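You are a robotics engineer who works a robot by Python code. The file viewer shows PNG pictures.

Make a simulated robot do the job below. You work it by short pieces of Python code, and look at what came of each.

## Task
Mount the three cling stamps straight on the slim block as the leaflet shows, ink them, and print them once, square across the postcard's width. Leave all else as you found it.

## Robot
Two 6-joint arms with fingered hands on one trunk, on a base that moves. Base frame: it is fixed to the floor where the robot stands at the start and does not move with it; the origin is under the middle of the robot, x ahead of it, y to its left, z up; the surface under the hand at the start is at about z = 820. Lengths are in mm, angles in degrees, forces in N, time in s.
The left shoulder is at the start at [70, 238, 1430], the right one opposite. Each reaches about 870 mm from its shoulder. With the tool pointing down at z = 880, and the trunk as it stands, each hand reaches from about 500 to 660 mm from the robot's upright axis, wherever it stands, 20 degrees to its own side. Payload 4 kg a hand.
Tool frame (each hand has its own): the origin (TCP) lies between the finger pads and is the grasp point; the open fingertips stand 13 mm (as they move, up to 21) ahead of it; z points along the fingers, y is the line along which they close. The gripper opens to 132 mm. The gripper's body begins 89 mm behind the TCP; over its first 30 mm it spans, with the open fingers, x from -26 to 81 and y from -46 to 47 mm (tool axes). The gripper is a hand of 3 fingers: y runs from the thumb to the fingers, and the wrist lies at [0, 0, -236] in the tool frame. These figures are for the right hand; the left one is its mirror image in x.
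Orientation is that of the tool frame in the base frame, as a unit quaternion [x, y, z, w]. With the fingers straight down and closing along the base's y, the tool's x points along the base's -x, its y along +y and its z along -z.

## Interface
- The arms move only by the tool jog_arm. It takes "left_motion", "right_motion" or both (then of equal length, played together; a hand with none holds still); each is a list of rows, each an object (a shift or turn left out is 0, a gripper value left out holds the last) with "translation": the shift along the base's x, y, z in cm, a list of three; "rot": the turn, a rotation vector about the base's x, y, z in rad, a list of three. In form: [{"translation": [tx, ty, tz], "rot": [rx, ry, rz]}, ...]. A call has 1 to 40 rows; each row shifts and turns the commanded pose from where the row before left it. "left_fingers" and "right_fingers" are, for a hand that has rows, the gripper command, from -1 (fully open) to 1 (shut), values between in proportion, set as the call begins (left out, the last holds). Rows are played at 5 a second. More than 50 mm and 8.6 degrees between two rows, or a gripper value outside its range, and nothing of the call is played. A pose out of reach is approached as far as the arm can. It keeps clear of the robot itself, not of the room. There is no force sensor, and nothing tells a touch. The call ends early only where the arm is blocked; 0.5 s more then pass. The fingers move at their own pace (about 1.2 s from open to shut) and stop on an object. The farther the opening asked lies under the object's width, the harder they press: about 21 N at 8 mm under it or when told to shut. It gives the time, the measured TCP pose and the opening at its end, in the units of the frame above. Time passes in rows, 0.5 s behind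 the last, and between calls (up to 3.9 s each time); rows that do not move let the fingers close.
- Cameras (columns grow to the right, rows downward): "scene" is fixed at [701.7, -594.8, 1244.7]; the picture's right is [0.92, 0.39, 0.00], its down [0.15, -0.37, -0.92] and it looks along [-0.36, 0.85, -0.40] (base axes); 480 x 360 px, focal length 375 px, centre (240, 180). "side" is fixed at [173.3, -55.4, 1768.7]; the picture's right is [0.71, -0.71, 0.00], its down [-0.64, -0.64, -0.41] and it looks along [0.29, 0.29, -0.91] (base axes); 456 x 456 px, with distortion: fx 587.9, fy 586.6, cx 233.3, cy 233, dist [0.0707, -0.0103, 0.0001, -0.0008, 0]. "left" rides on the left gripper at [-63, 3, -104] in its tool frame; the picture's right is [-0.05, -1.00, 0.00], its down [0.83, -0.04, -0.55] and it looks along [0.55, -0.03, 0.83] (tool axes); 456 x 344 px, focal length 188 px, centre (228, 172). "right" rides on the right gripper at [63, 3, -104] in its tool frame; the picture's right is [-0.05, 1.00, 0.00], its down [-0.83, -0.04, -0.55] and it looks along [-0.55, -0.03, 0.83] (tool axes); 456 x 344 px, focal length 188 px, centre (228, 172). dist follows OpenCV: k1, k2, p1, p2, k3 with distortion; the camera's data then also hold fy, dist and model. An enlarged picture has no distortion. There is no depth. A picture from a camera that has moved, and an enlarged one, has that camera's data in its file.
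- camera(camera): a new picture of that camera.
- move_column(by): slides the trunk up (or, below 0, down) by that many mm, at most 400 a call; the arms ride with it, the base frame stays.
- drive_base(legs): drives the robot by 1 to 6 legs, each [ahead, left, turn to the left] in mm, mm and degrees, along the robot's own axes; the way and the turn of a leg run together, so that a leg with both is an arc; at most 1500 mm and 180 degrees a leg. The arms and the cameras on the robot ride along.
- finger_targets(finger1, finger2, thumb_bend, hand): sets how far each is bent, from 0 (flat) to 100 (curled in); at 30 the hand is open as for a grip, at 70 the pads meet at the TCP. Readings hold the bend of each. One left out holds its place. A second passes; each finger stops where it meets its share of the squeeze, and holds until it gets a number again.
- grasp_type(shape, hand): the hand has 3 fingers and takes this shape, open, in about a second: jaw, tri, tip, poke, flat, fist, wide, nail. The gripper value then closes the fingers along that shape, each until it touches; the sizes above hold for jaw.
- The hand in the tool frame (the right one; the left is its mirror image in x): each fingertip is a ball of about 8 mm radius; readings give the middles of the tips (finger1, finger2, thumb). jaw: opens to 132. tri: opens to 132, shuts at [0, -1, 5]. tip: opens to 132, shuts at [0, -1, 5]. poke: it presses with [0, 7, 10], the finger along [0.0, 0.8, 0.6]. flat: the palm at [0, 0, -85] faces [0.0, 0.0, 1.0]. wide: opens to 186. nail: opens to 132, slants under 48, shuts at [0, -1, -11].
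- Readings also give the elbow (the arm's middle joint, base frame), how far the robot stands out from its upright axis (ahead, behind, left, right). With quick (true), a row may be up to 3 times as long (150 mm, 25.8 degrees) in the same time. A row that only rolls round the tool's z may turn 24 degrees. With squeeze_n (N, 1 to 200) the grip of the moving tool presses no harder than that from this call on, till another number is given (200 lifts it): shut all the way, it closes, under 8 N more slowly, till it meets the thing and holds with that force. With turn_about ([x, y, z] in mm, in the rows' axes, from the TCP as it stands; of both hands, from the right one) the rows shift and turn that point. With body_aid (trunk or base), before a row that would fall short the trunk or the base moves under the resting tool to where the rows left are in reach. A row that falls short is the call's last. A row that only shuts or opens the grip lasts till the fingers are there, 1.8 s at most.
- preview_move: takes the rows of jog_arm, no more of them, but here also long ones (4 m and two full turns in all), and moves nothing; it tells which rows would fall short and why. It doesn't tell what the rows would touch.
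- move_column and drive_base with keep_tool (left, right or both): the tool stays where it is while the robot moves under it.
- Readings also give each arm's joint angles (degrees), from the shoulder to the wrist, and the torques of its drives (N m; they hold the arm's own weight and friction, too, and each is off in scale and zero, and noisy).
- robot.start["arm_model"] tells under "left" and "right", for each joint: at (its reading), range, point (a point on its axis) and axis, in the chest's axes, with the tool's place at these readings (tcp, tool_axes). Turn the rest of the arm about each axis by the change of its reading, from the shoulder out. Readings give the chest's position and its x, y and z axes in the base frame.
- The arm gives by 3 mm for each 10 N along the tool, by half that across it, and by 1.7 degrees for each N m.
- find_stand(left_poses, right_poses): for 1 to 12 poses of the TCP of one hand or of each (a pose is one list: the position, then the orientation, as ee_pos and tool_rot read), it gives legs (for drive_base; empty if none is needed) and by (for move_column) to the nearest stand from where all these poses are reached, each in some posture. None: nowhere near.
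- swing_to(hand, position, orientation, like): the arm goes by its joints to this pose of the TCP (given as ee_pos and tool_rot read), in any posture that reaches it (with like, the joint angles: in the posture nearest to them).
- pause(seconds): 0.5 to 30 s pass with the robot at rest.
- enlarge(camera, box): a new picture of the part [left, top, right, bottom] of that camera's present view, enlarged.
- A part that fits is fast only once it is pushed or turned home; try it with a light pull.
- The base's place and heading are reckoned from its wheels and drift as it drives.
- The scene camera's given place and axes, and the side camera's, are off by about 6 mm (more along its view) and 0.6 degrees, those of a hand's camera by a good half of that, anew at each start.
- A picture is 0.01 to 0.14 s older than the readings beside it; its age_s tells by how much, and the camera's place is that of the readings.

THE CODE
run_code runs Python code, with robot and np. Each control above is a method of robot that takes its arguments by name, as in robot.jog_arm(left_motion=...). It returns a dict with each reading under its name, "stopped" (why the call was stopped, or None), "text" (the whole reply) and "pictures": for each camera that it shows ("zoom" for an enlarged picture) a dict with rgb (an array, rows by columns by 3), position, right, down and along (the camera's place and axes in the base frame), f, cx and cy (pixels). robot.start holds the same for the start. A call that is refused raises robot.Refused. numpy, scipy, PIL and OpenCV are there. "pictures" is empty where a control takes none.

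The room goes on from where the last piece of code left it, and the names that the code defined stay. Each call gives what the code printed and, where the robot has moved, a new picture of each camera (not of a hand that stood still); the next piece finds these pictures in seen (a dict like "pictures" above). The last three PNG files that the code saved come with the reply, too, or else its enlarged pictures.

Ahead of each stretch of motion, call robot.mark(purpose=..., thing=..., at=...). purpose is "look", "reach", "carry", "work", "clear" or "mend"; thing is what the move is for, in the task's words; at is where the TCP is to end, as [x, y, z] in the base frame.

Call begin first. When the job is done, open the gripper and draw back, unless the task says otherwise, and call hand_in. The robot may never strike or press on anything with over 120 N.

Request:
begin()

```text
The code runs in /workdir/runs/start0.
time_s: 0.0
left_ee_pos: [398.1, 265.9, 956.6]
left_tool_rot: [0.0, 1.0, -0.001, -0.001]
left_width: 131.9
left_shape: jaw
left_bend: [30.0, 30.0, 30.0]
left_fingertips: [[-12.0, 73.7, 5.2], [12.0, 74.0, 5.0], [0.0, -74.8, 3.8]]
left_joint angles: [-1.7, 6.9, 0.0, 112.6, 7.3, -110.6, 92.8]
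left_joint torques: [8.73, 1.44, -0.41, 8.16, 0.0, 0.04, -0.07]
left_elbow: [91.4, 275.7, 1112.3]
right_ee_pos: [485.7, -181.5, 953.9]
right_tool_rot: [-0.001, 1.0, 0.0, 0.0]
right_width: 132.0
right_shape: jaw
right_bend: [30.0, 30.0, 30.0]
right_fingertips: [[11.6, 74.2, 4.8], [-11.7, 74.3, 5.1], [0.2, -74.1, 3.7]]
right_joint angles: [13.6, -9.7, 0.0, 93.0, -9.8, -106.5, -90.6]
right_joint torques: [10.33, -2.0, -0.55, 5.52, -0.06, -0.16, -0.01]
right_elbow: [172.1, -186.0, 1129.7]
trunk travel left (down, up): [-875.0, 65.0]
robot x, y, heading: [-2.2, 0.2, -0.1]
stands out: [524.0, 235.0, 348.0, 300.0]
chest position: [3.1, 0.0, 1429.4]
chest axes: [[1.0, 0.0, -0.002], [0.0, 1.0, -0.0003], [0.002, 0.0003, 1.0]]
at 0 s; pictures: scene, right, left, side
```

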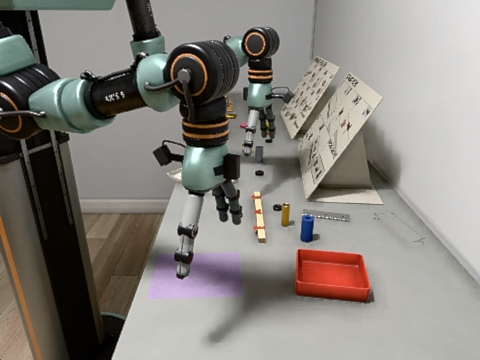

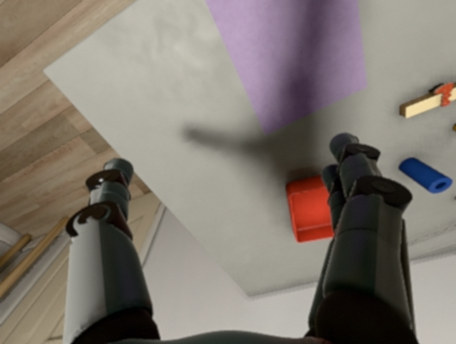

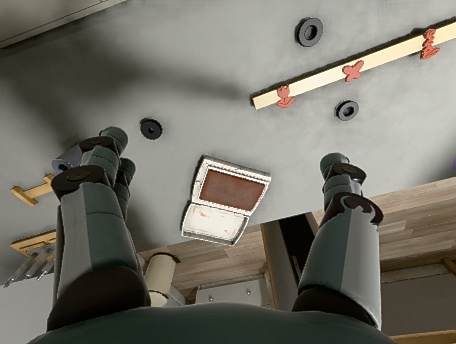

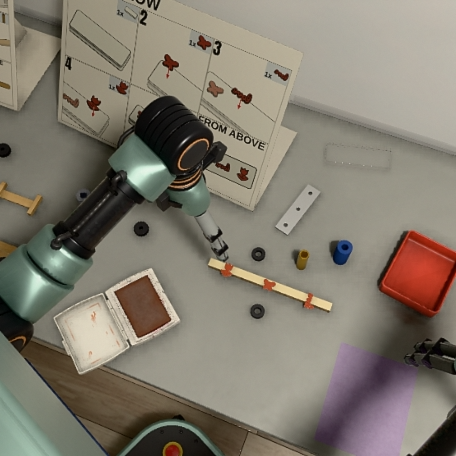

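```python
from PIL import Image
import cv2
def sv(p,name):
    Image.fromarray(p['rgb']).save(name)
def zoom(cam,box,name):
    r=robot.enlarge(camera=cam,box=box)
    p=r['pictures']['zoom']; sv(p,name); return p
z1=zoom('side',[50,0,310,220],'z1.png')
z2=zoom('scene',[270,45,400,215],'z2.png')
z3=zoom('side',[195,235,345,325],'z3.png')
print({k:v for k,v in z1.items() if k!='rgb'}, z1['rgb'].shape)
print(robot.start.keys())
print({k:v for k,v in robot.start['pictures']['side'].items() if k!='rgb'})
print(robot.start['arm_model'])
```

```text
{'position': array([ 173.3,  -55.4, 1768.7]), 'right': array([ 0.707 , -0.7072,  0.    ]), 'down': array([-0.6436, -0.6435, -0.4144]), 'along': array([ 0.2931,  0.293 , -0.9101]), 'f': 1037.0, 'cx': 320.8, 'cy': 410.8, 'age_s': 0.038} (456, 456, 3)
dict_keys(['stopped', 'text', 'time_s', 'left_ee_pos', 'left_tool_rot', 'left_width', 'left_shape', 'left_bend', 'left_fingertips', 'left_joint angles', 'left_joint torques', 'left_elbow', 'right_ee_pos', 'right_tool_rot', 'right_width', 'right_shape', 'right_bend', 'right_fingertips', 'right_joint angles', 'right_joint torques', 'right_elbow', 'trunk travel left (down, up)', 'robot x, y, heading', 'stands out', 'chest position', 'chest axes', 'pictures', 'arm_model'])
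{'position': array([ 173.3,  -55.4, 1768.7]), 'right': array([ 0.707 , -0.7072,  0.    ]), 'down': array([-0.6436, -0.6435, -0.4144]), 'along': array([ 0.2931,  0.293 , -0.9101]), 'f': 587.9, 'cx': 233.3, 'cy': 233.0, 'fy': 586.6, 'dist': array([ 0.0707, -0.0103,  0.0001, -0.0008,  0.    ]), 'model': 'radial', 'age_s': 0.038}
{'left': {'at': [-1.7, 6.86, 0.0, 112.58, 7.33, -110.65, 92.81], 'range': [[-66.0, 170.0], [-23.0, 147.0], [0.0, 0.0], [2.0, 144.0], [-164.0, 164.0], [-115.0, 115.0], [-172.0, 172.0]], 'point': [[67.1, 167.4, 0.6], [67.1, 237.2, 0.7], [64.5, 248.7, -94.8], [88.2, 275.6, -318.3], [193.2, 274.3, -310.1], [393.4, 264.4, -233.9], [393.6, 264.4, -288.9]], 'axis': [[0.0, -1.0, -0.0003], [0.9996, 0.0, -0.0277], [0.0, 0.0, 0.0], [-0.0033, -0.9928, -0.1198], [-0.9335, 0.046, -0.3555], [-0.049, -0.9988, -0.0006], [-0.0031, -0.0004, 1.0]], 'slides': [False, False, False, False, False, False, False], 'tcp': [394.2, 264.5, -470.2], 'tool_axes': [[-1.0, 0.0, -0.0031], [0.0, 1.0, 0.0004], [0.0031, 0.0004, -1.0]]}, 'right': {'at': [13.61, -9.7, 0.0, 92.99, -9.83, -106.5, -90.58], 'range': [[-66.0, 170.0], [-23.0, 147.0], [0.0, 0.0], [2.0, 144.0], [-164.0, 164.0], [-115.0, 115.0], [-172.0, 172.0]], 'point': [[67.1, -168.4, 0.5], [67.2, -238.2, 0.5], [89.6, -221.9, -91.6], [171.2, -184.1, -299.3], [276.4, -179.9, -298.6], [481.9, -181.8, -237.1], [482.0, -181.8, -292.1]], 'axis': [[0.0, -1.0, -0.0003], [-0.9714, 0.0001, -0.2373], [0.0, 0.0, 0.0], [0.04, -0.9857, -0.164], [0.9579, -0.0089, 0.2869], [-0.0092, -1.0, -0.0004], [0.0031, 0.0004, -1.0]], 'slides': [False, False, False, False, False, False, False], 'tcp': [482.6, -181.8, -473.4], 'tool_axes': [[-1.0, -0.001, -0.0031], [-0.001, 1.0, 0.0004], [0.0031, 0.0004, -1.0]]}}
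at 0 s; pictures: z1.png, z2.png, z3.png
```

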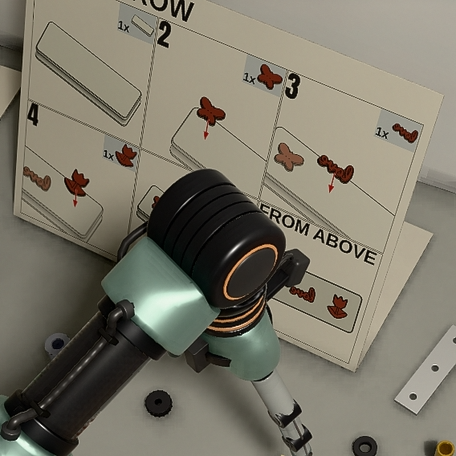

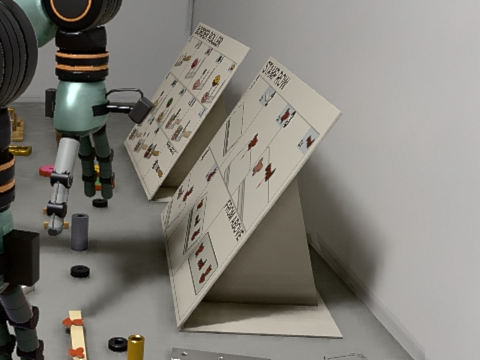

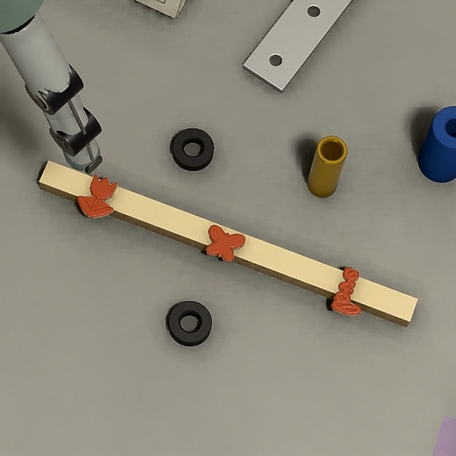

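```python
def up(p,name,s=2):
    im=Image.fromarray(p['rgb']); im=im.resize((im.width*s,im.height*s),Image.LANCZOS); im.save(name)
def zoom(cam,box,name,s=2):
    r=robot.enlarge(camera=cam,box=box)
    p=r['pictures']['zoom']; up(p,name,s); return p
z1=zoom('side',[195,135,275,215],'z1.png')
z2=zoom('side',[320,117,396,193],'z2.png')
z3=zoom('side',[205,240,281,316],'z3.png')
```

```text
at 0 s; pictures: z1.png, z2.png, z3.png
```

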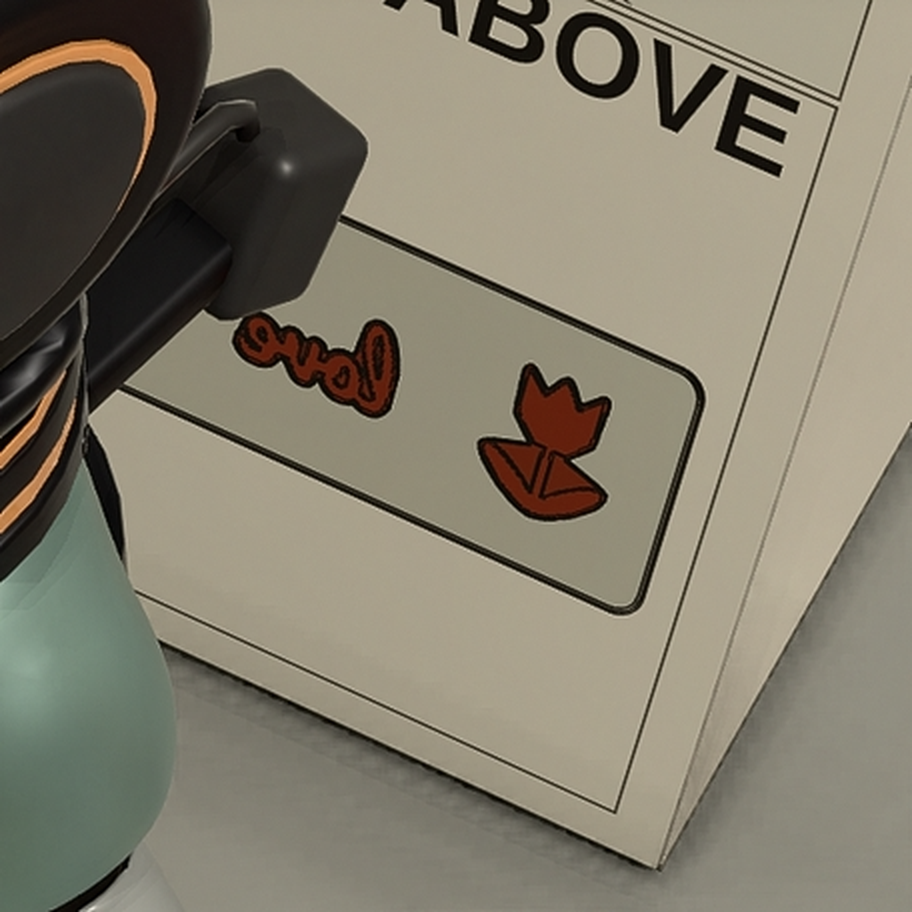

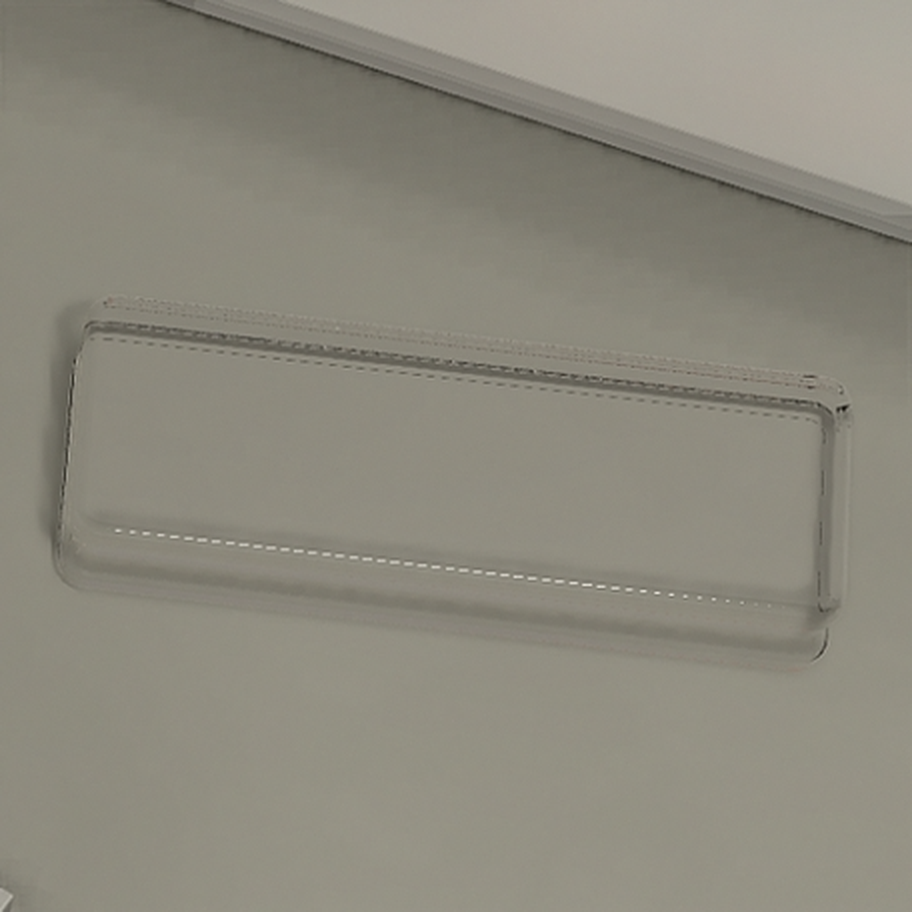

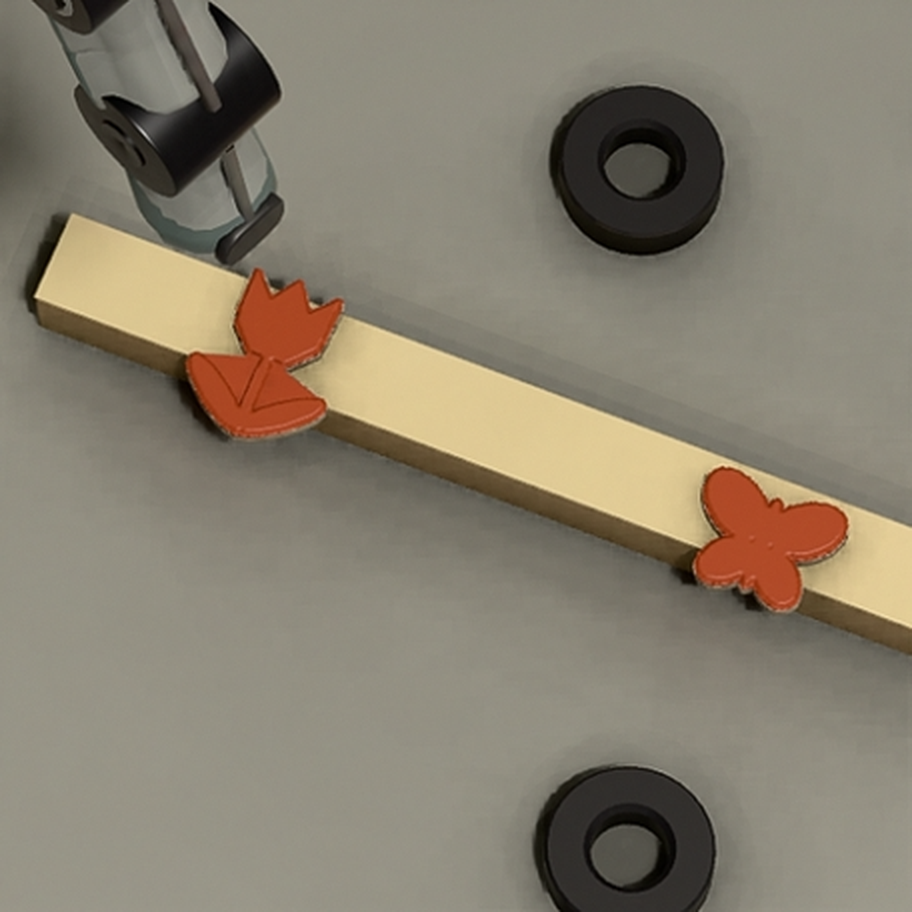

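```python
z4=zoom('side',[270,260,346,336],'z1.png')
z5=zoom('side',[45,250,195,400],'z2.png')
z6=zoom('side',[300,320,436,456],'z3.png')
```

```text
at 0 s; pictures: z1.png, z2.png, z3.png
```

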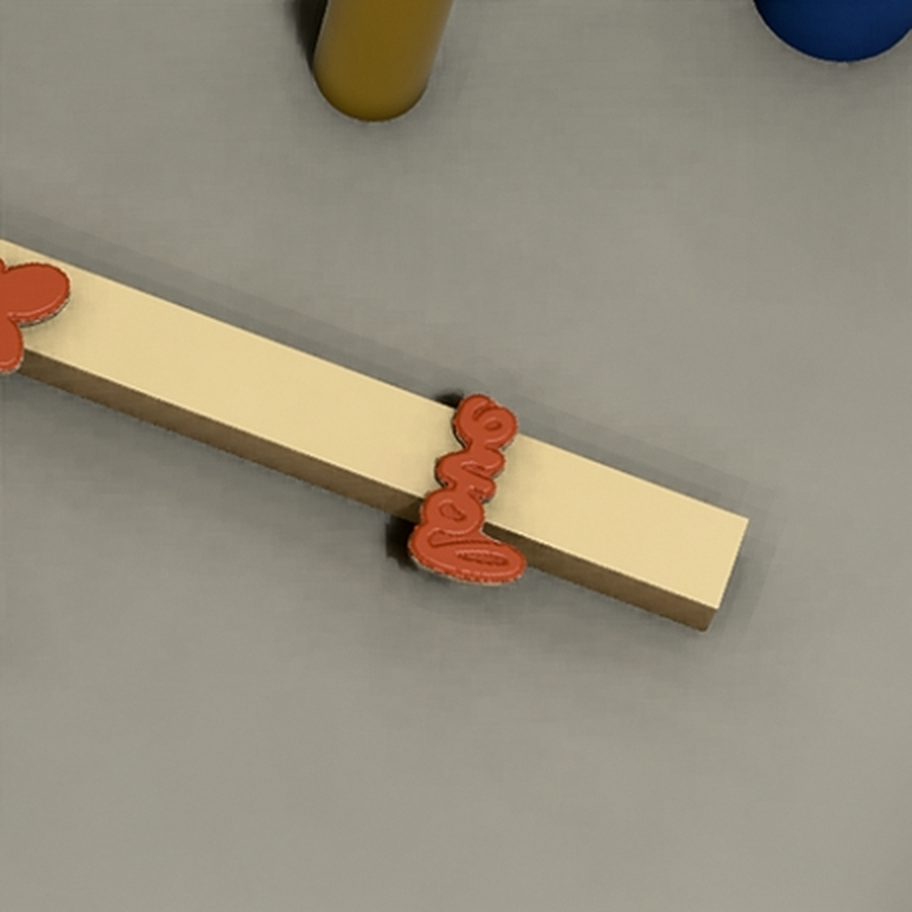

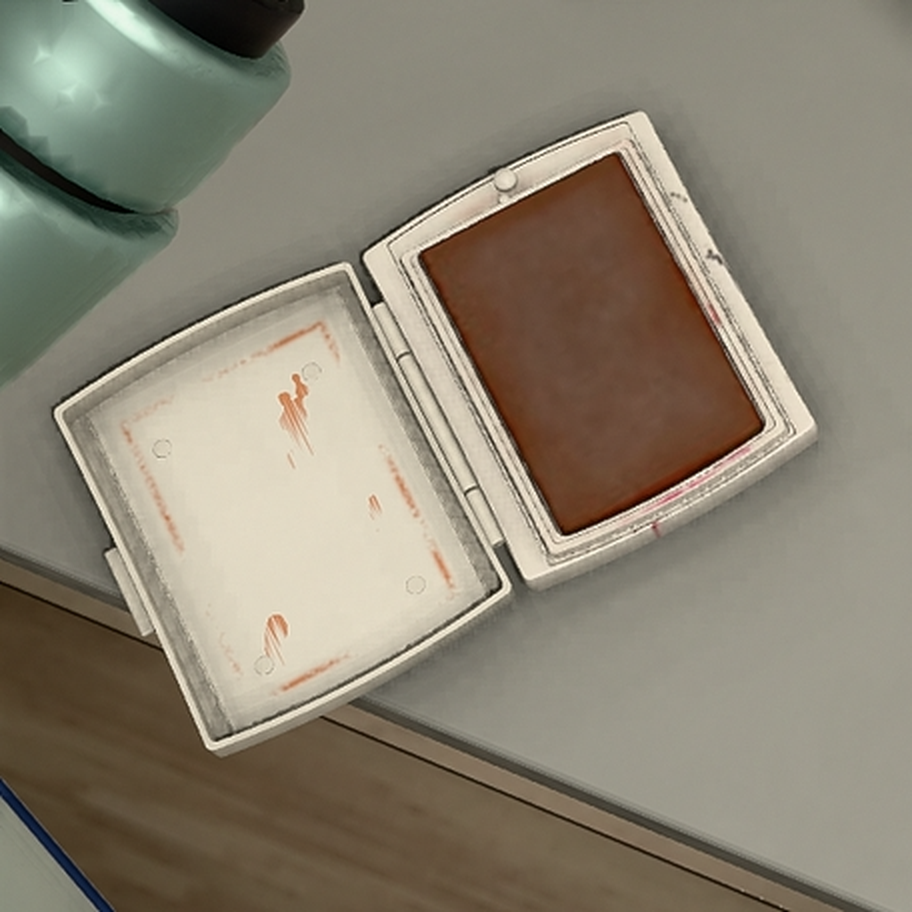

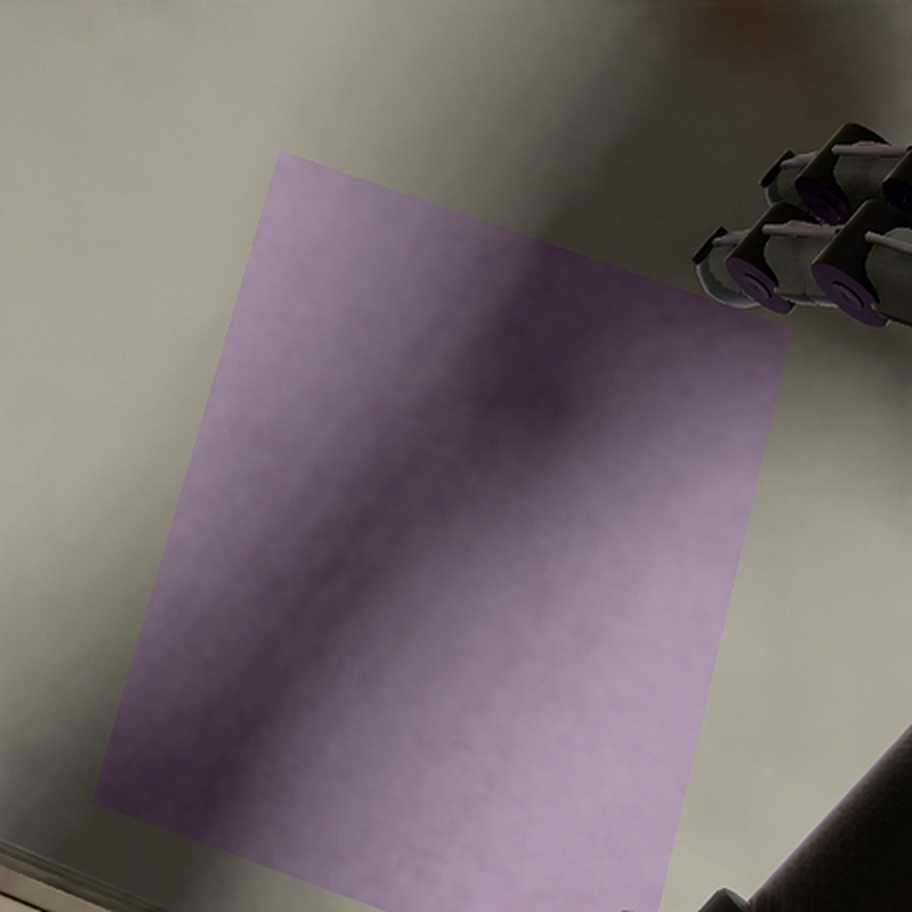

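```python
s1=zoom('scene',[220,185,300,245],'z1.png')
s2=zoom('scene',[360,195,440,255],'z2.png')
s3=zoom('scene',[285,135,365,205],'z3.png')
```

```text
at 0 s; pictures: z1.png, z2.png, z3.png
```

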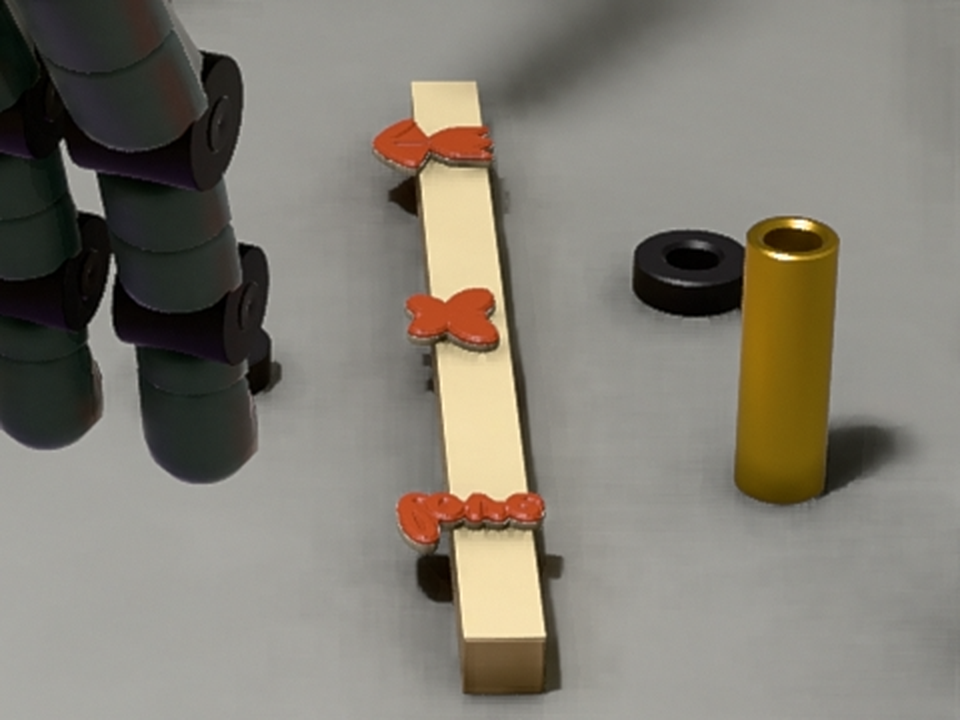

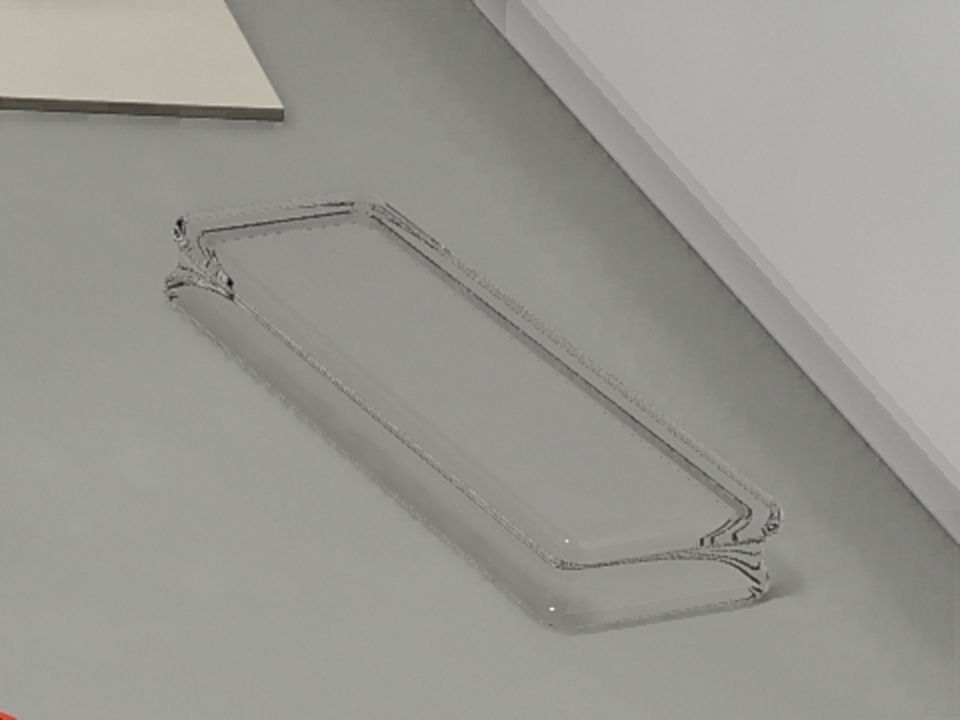

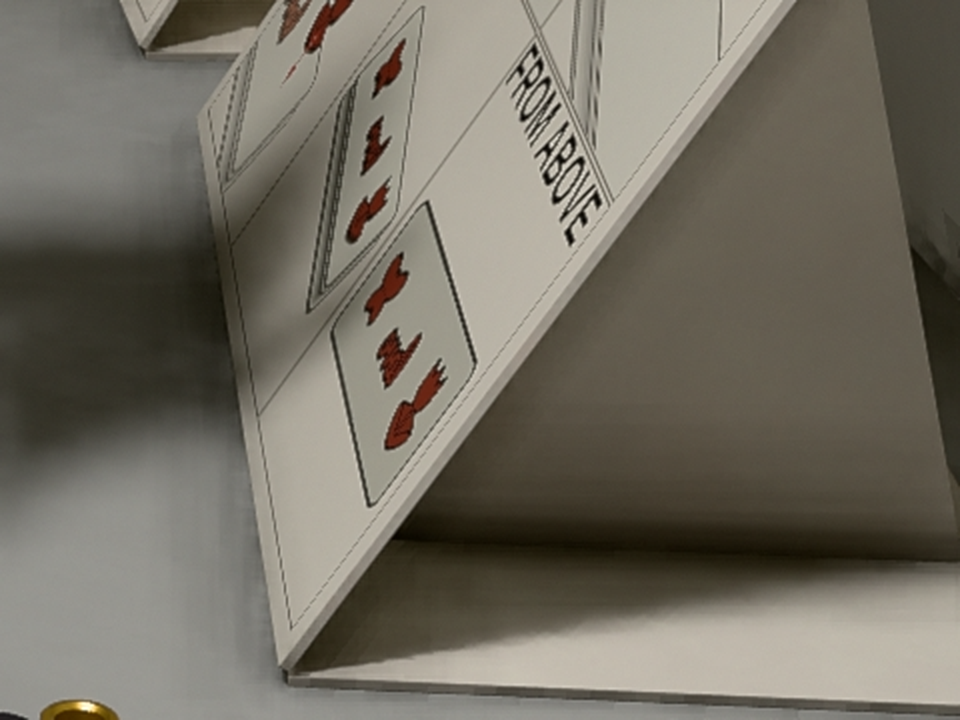

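```python
np.set_printoptions(precision=2,suppress=True,linewidth=160)
def ray(p,u,v,s=2):
    # u,v in the upscaled picture
    u=(u+0.5)/s-0.5; v=(v+0.5)/s-0.5
    x=(u-p['cx'])/p['f']; y=(v-p['cy'])/p.get('fy',p['f'])
    if 'dist' in p:
        pts=cv2.undistortPoints(np.array([[[u,v]]],float),np.array([[p['f'],0,p['cx']],[0,p['fy'],p['cy']],[0,0,1]]),np.array(p['dist']))
        x,y=pts[0,0]
    d=np.array(p['along'])+x*np.array(p['right'])+y*np.array(p['down'])
    return np.array(p['position'],float),d/np.linalg.norm(d)
def onz(p,u,v,z,s=2):
    o,d=ray(p,u,v,s); return o+d*(z-o[2])/d[2]
def tri(*rays):
    A=np.zeros((3,3));b=np.zeros(3)
    for o,d in rays:
        M=np.eye(3)-np.outer(d,d);A+=M;b+=M@o
    x=np.linalg.solve(A,b)
    return x,[float(np.linalg.norm(np.cross(x-o,d))) for o,d in rays]
for n,p in dict(z1=z1,z2=z2,z3=z3,z4=z4,s1=s1,s2=s2).items(): print(n,{k:v for k,v in p.items() if k!='rgb'})
print('rail top near R',tri(ray(z4,748,519),ray(s1,545,637)))
print('rail top near L',tri(ray(z4,718,608),ray(s1,464,638)))
print('rail bot near L',tri(ray(z4,708,630),ray(s1,463,692)))
print('rail top far R',tri(ray(z3,72,213),ray(s1,476,82)))
print('rail top far L',tri(ray(z3,36,297),ray(s1,412,82)))
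print('block top c',tri(ray(z2,850,385),ray(s2,785,515)))
print('card',[onz(z6,*a,820) for a in [(280,151),(791,326),(93,799)]])
print('pad',[onz(z5,*a,835) for a in [(420,254),(618,153),(765,428),(565,536)]])
print('block',[onz(z2,*a,835) for a in [(92,295),(855,380),(835,620),(65,535)]])
```

```text
z1 {'position': array([ 173.3,  -55.4, 1768.7]), 'right': array([ 0.71, -0.71,  0.  ]), 'down': array([-0.64, -0.64, -0.41]), 'along': array([ 0.29,  0.29, -0.91]), 'f': 3352.5, 'cx': 218.3, 'cy': 558.8, 'age_s': 0.038}
z2 {'position': array([ 173.3,  -55.4, 1768.7]), 'right': array([ 0.71, -0.71,  0.  ]), 'down': array([-0.64, -0.64, -0.41]), 'along': array([ 0.29,  0.29, -0.91]), 'f': 3529.9, 'cx': -517.4, 'cy': 695.2, 'age_s': 0.038}
z3 {'position': array([ 173.3,  -55.4, 1768.7]), 'right': array([ 0.71, -0.71,  0.  ]), 'down': array([-0.64, -0.64, -0.41]), 'along': array([ 0.29,  0.29, -0.91]), 'f': 3526.1, 'cx': 169.9, 'cy': -42.4, 'age_s': 0.038}
z4 {'position': array([ 173.3,  -55.4, 1768.7]), 'right': array([ 0.71, -0.71,  0.  ]), 'down': array([-0.64, -0.64, -0.41]), 'along': array([ 0.29,  0.29, -0.91]), 'f': 3526.1, 'cx': -219.3, 'cy': -161.9, 'age_s': 0.038}
s1 {'position': array([ 701.7, -594.8, 1244.7]), 'right': array([0.92, 0.39, 0.  ]), 'down': array([ 0.15, -0.37, -0.92]), 'along': array([-0.36,  0.85, -0.4 ]), 'f': 2250.5, 'cx': 120.0, 'cy': -30.0, 'age_s': 0.044}
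s2 {'position': array([ 701.7, -594.8, 1244.7]), 'right': array([0.92, 0.39, 0.  ]), 'down': array([ 0.15, -0.37, -0.92]), 'along': array([-0.36,  0.85, -0.4 ]), 'f': 2250.5, 'cx': -720.0, 'cy': -90.0, 'age_s': 0.044}
rail top near R (array([496.84,  37.3 , 830.46]), [4.484994525043895, 4.4849945250439305])
rail top near L (array([484.21,  31.73, 830.42]), [4.5839399681233575, 4.583939968123431])
rail bot near L (array([484.37,  31.6 , 819.7 ]), [4.656602792356639, 4.656602792356558])
rail top far R (array([410.67, 237.49, 833.18]), [4.154687154918825, 4.1546871549188715])
rail top far L (array([398.08, 231.8 , 833.32]), [4.156370530217023, 4.15637053021718])
block top c (array([798.82, 158.48, 834.26]), [3.546963269413764, 3.546963269413863])
card [array([465.09, -12.26, 820.  ]), array([ 518.83, -125.57,  820.  ]), array([322.09, -79.46, 820.  ])]
pad [array([258.45, 309.16, 835.  ]), array([316.27, 292.91, 835.  ]), array([292.03, 206.26, 835.  ]), array([234.74, 221.97, 835.  ])]
block [array([731.68, 253.78, 835.  ]), array([803.76, 159.58, 835.  ]), array([767.71, 134.63, 835.  ]), array([695.84, 227.9 , 835.  ])]
at 0 s; pictures: none, as the robot has not moved
```

```python
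def proj(p,X):
    X=np.asarray(X,float); d=X-np.array(p['position'])
    zc=d@np.array(p['along']); x=d@np.array(p['right'])/zc; y=d@np.array(p['down'])/zc
    if 'dist' in p:
        k1,k2,p1,p2,k3=p['dist']; r2=x*x+y*y; k=1+k1*r2+k2*r2*r2+k3*r2**3
        x,y=x*k+2*p1*x*y+p2*(r2+2*x*x), y*k+p1*(r2+2*y*y)+2*p2*x*y
    return np.stack([p['f']*x+p['cx'],p.get('fy',p['f'])*y+p['cy']],-1)
def ortho(p,x0,x1,y0,y1,z,sc,grid=None):
    # picture up = +x, picture left = +y
    xs=x1-(np.arange(int((x1-x0)*sc))+0.5)/sc; ys=y1-(np.arange(int((y1-y0)*sc))+0.5)/sc
    X,Y=np.meshgrid(xs,ys,indexing='ij'); P=np.stack([X,Y,np.full_like(X,z)],-1)
    uv=proj(p,P).astype(np.float32)
    im=cv2.remap(p['rgb'],uv[...,0],uv[...,1],cv2.INTER_CUBIC)
    if grid:
        ov=im.copy()
        for gx in np.arange(np.ceil(x0/grid)*grid,x1,grid):
            r=int(round((x1-gx)*sc-0.5)); cv2.line(ov,(0,r),(im.shape[1],r),(0,255,255),1); cv2.putText(im,str(int(gx)),(2,r-2),0,0.4,(255,255,0),1); cv2.putText(ov,str(int(gx)),(2,r-2),0,0.4,(255,255,0),1)
        for gy in np.arange(np.ceil(y0/grid)*grid,y1,grid):
            c=int(round((y1-gy)*sc-0.5)); cv2.line(ov,(c,0),(c,im.shape[0]),(0,255,255),1); cv2.putText(im,str(int(gy)),(c+2,12),0,0.4,(255,255,0),1); cv2.putText(ov,str(int(gy)),(c+2,12),0,0.4,(255,255,0),1)
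        im=cv2.addWeighted(im,0.7,ov,0.3,0)
    return im
S0=robot.start['pictures']
Image.fromarray(ortho(S0['side'],50,1000,-350,700,820,1,100)).save('z1.png')
Image.fromarray(ortho(S0['scene'],50,1000,-350,700,820,1,100)).save('z2.png')
up(S0['scene'],'z3.png')
print('table edge',onz(z5,0,548,820),onz(z5,850,912,820))
print('wall',onz(z2,170,0,820),onz(z2,912,240,820))
print('leaflet corner',onz(z1,660,868,820))
for z in (150,250,350): print('base front',onz(S0['side'],172,418,z,1),onz(S0['side'],220,456,z,1))
```

```text
table edge [126.36 331.19 820.  ] [222.66 100.36 820.  ]
wall [792.25 287.16 820.  ] [840.94 173.11 820.  ]
leaflet corner [534.49 255.83 820.  ]
base front [202.27 201.06 150.  ] [226.59  45.65 150.  ]
base front [200.48 185.22 250.  ] [223.29  39.41 250.  ]
base front [198.69 169.37 350.  ] [220.    33.16 350.  ]
at 0 s; pictures: z1.png, z2.png, z3.png
```

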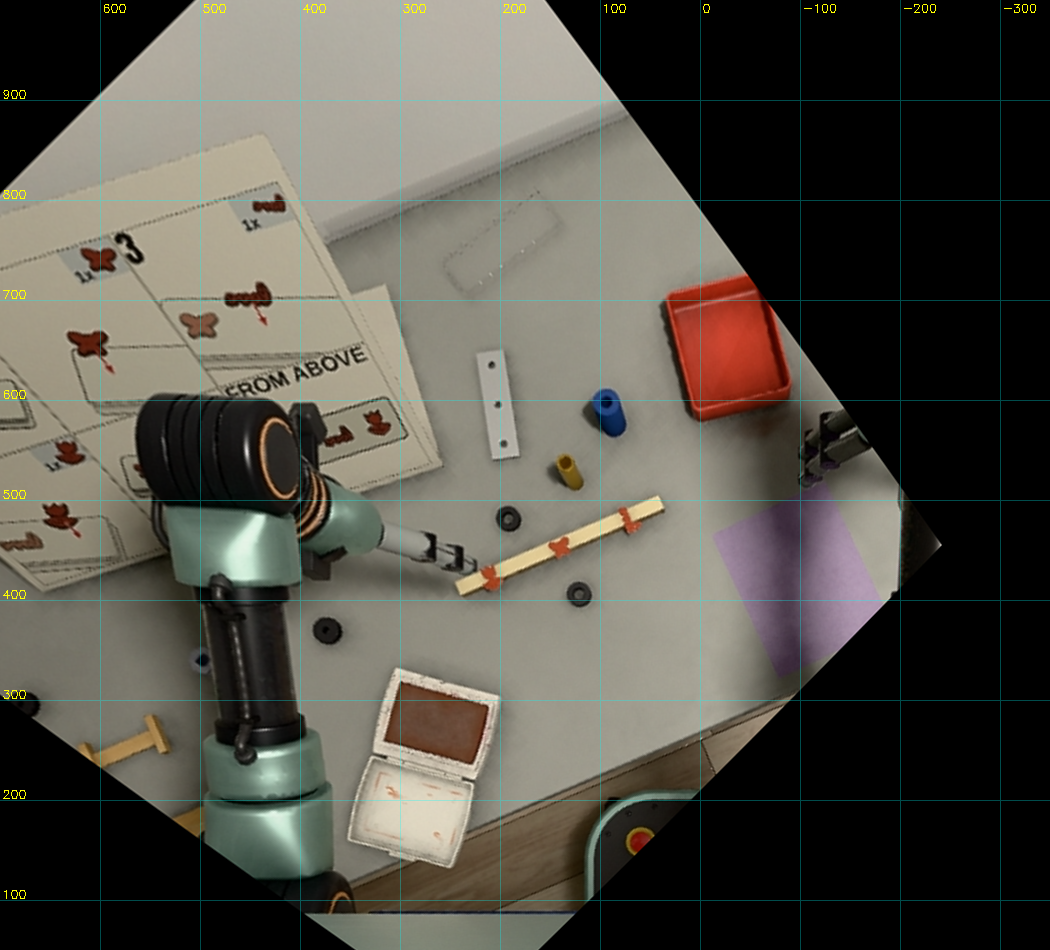

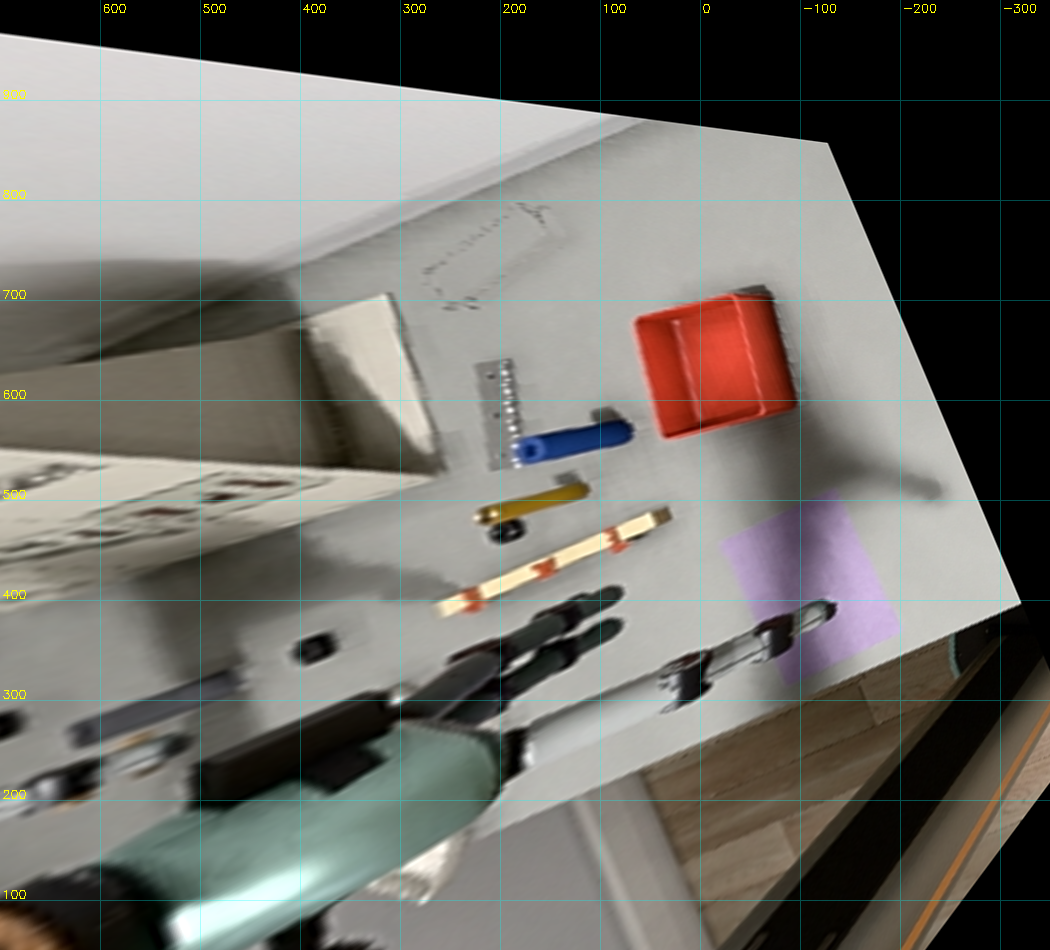

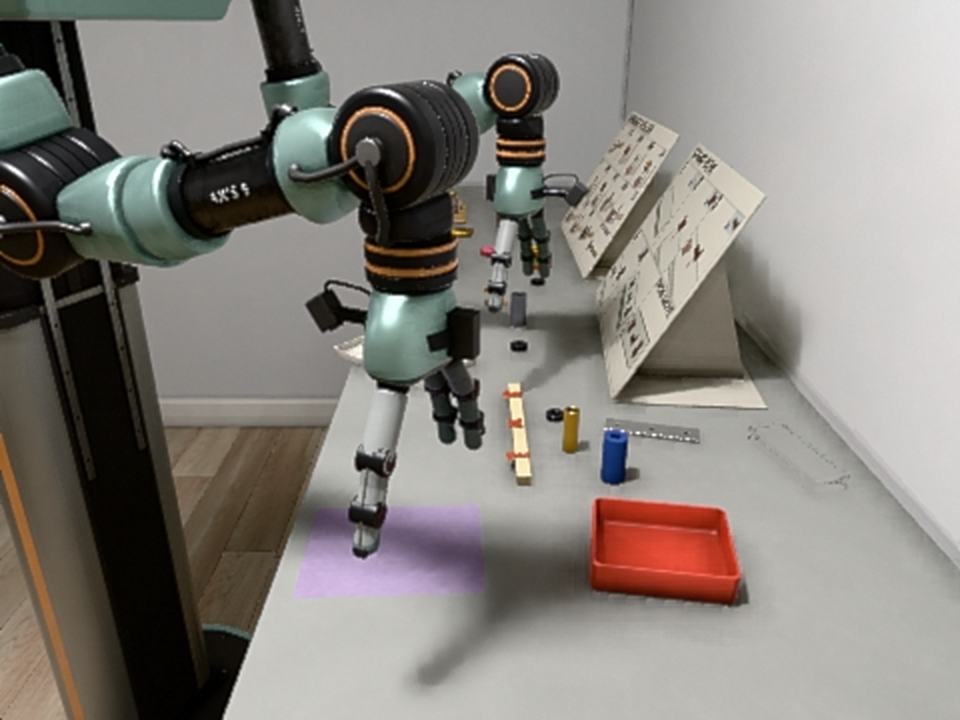

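```python
f1=zoom('scene',[165,225,225,285],'z1.png')
f2=zoom('scene',[200,170,280,230],'z2.png')
f3=zoom('side',[145,25,275,120],'z3.png')
print(f1['rgb'].shape,f1['f'])
```

```text
(360, 480, 3) 2250.5
at 0 s; pictures: z1.png, z2.png, z3.png
```

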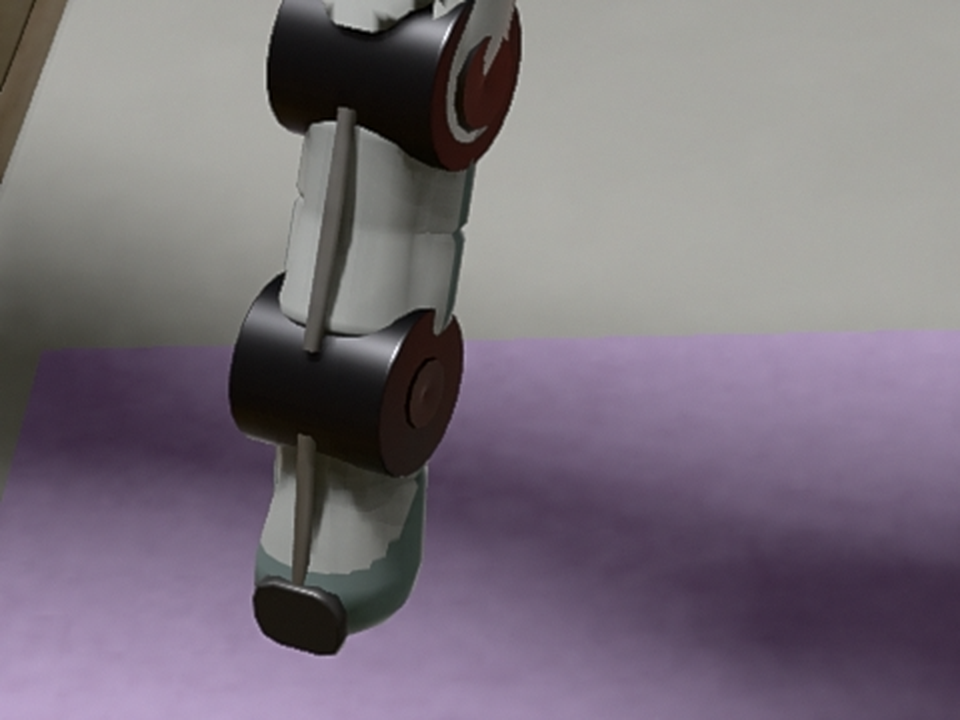

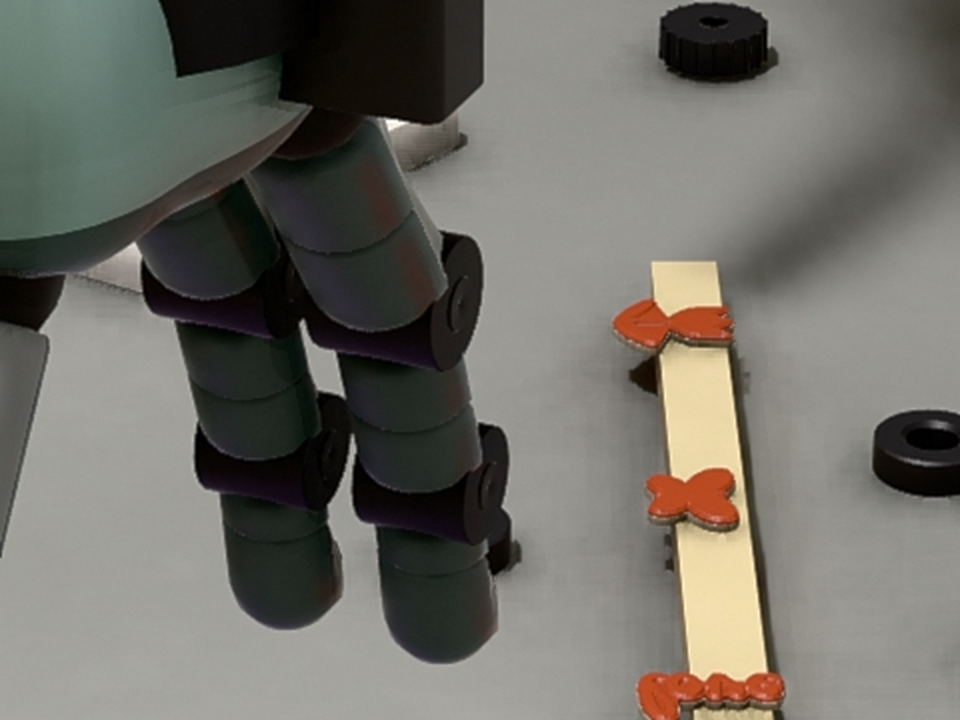

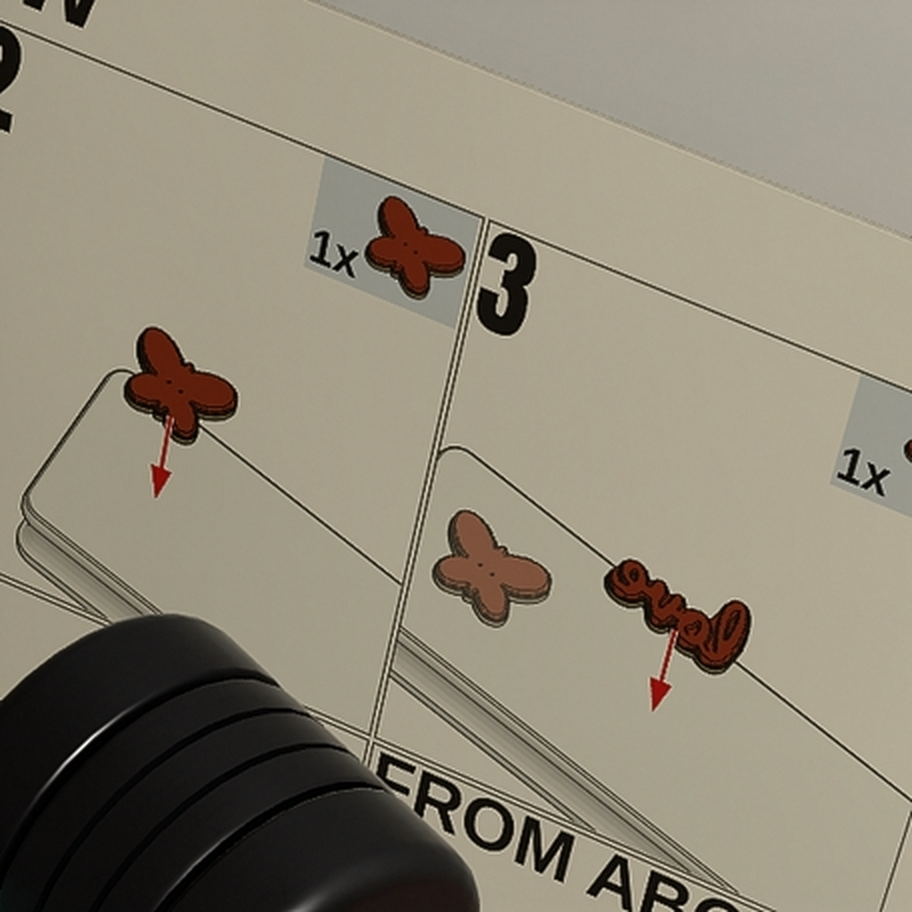

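```python
l1=zoom('left',[240,40,380,146],'z1.png')
l2=zoom('left',[160,145,293,245],'z2.png')
r1=zoom('right',[380,70,456,127],'z3.png')
```

```text
at 0 s; pictures: z1.png, z2.png, z3.png
```

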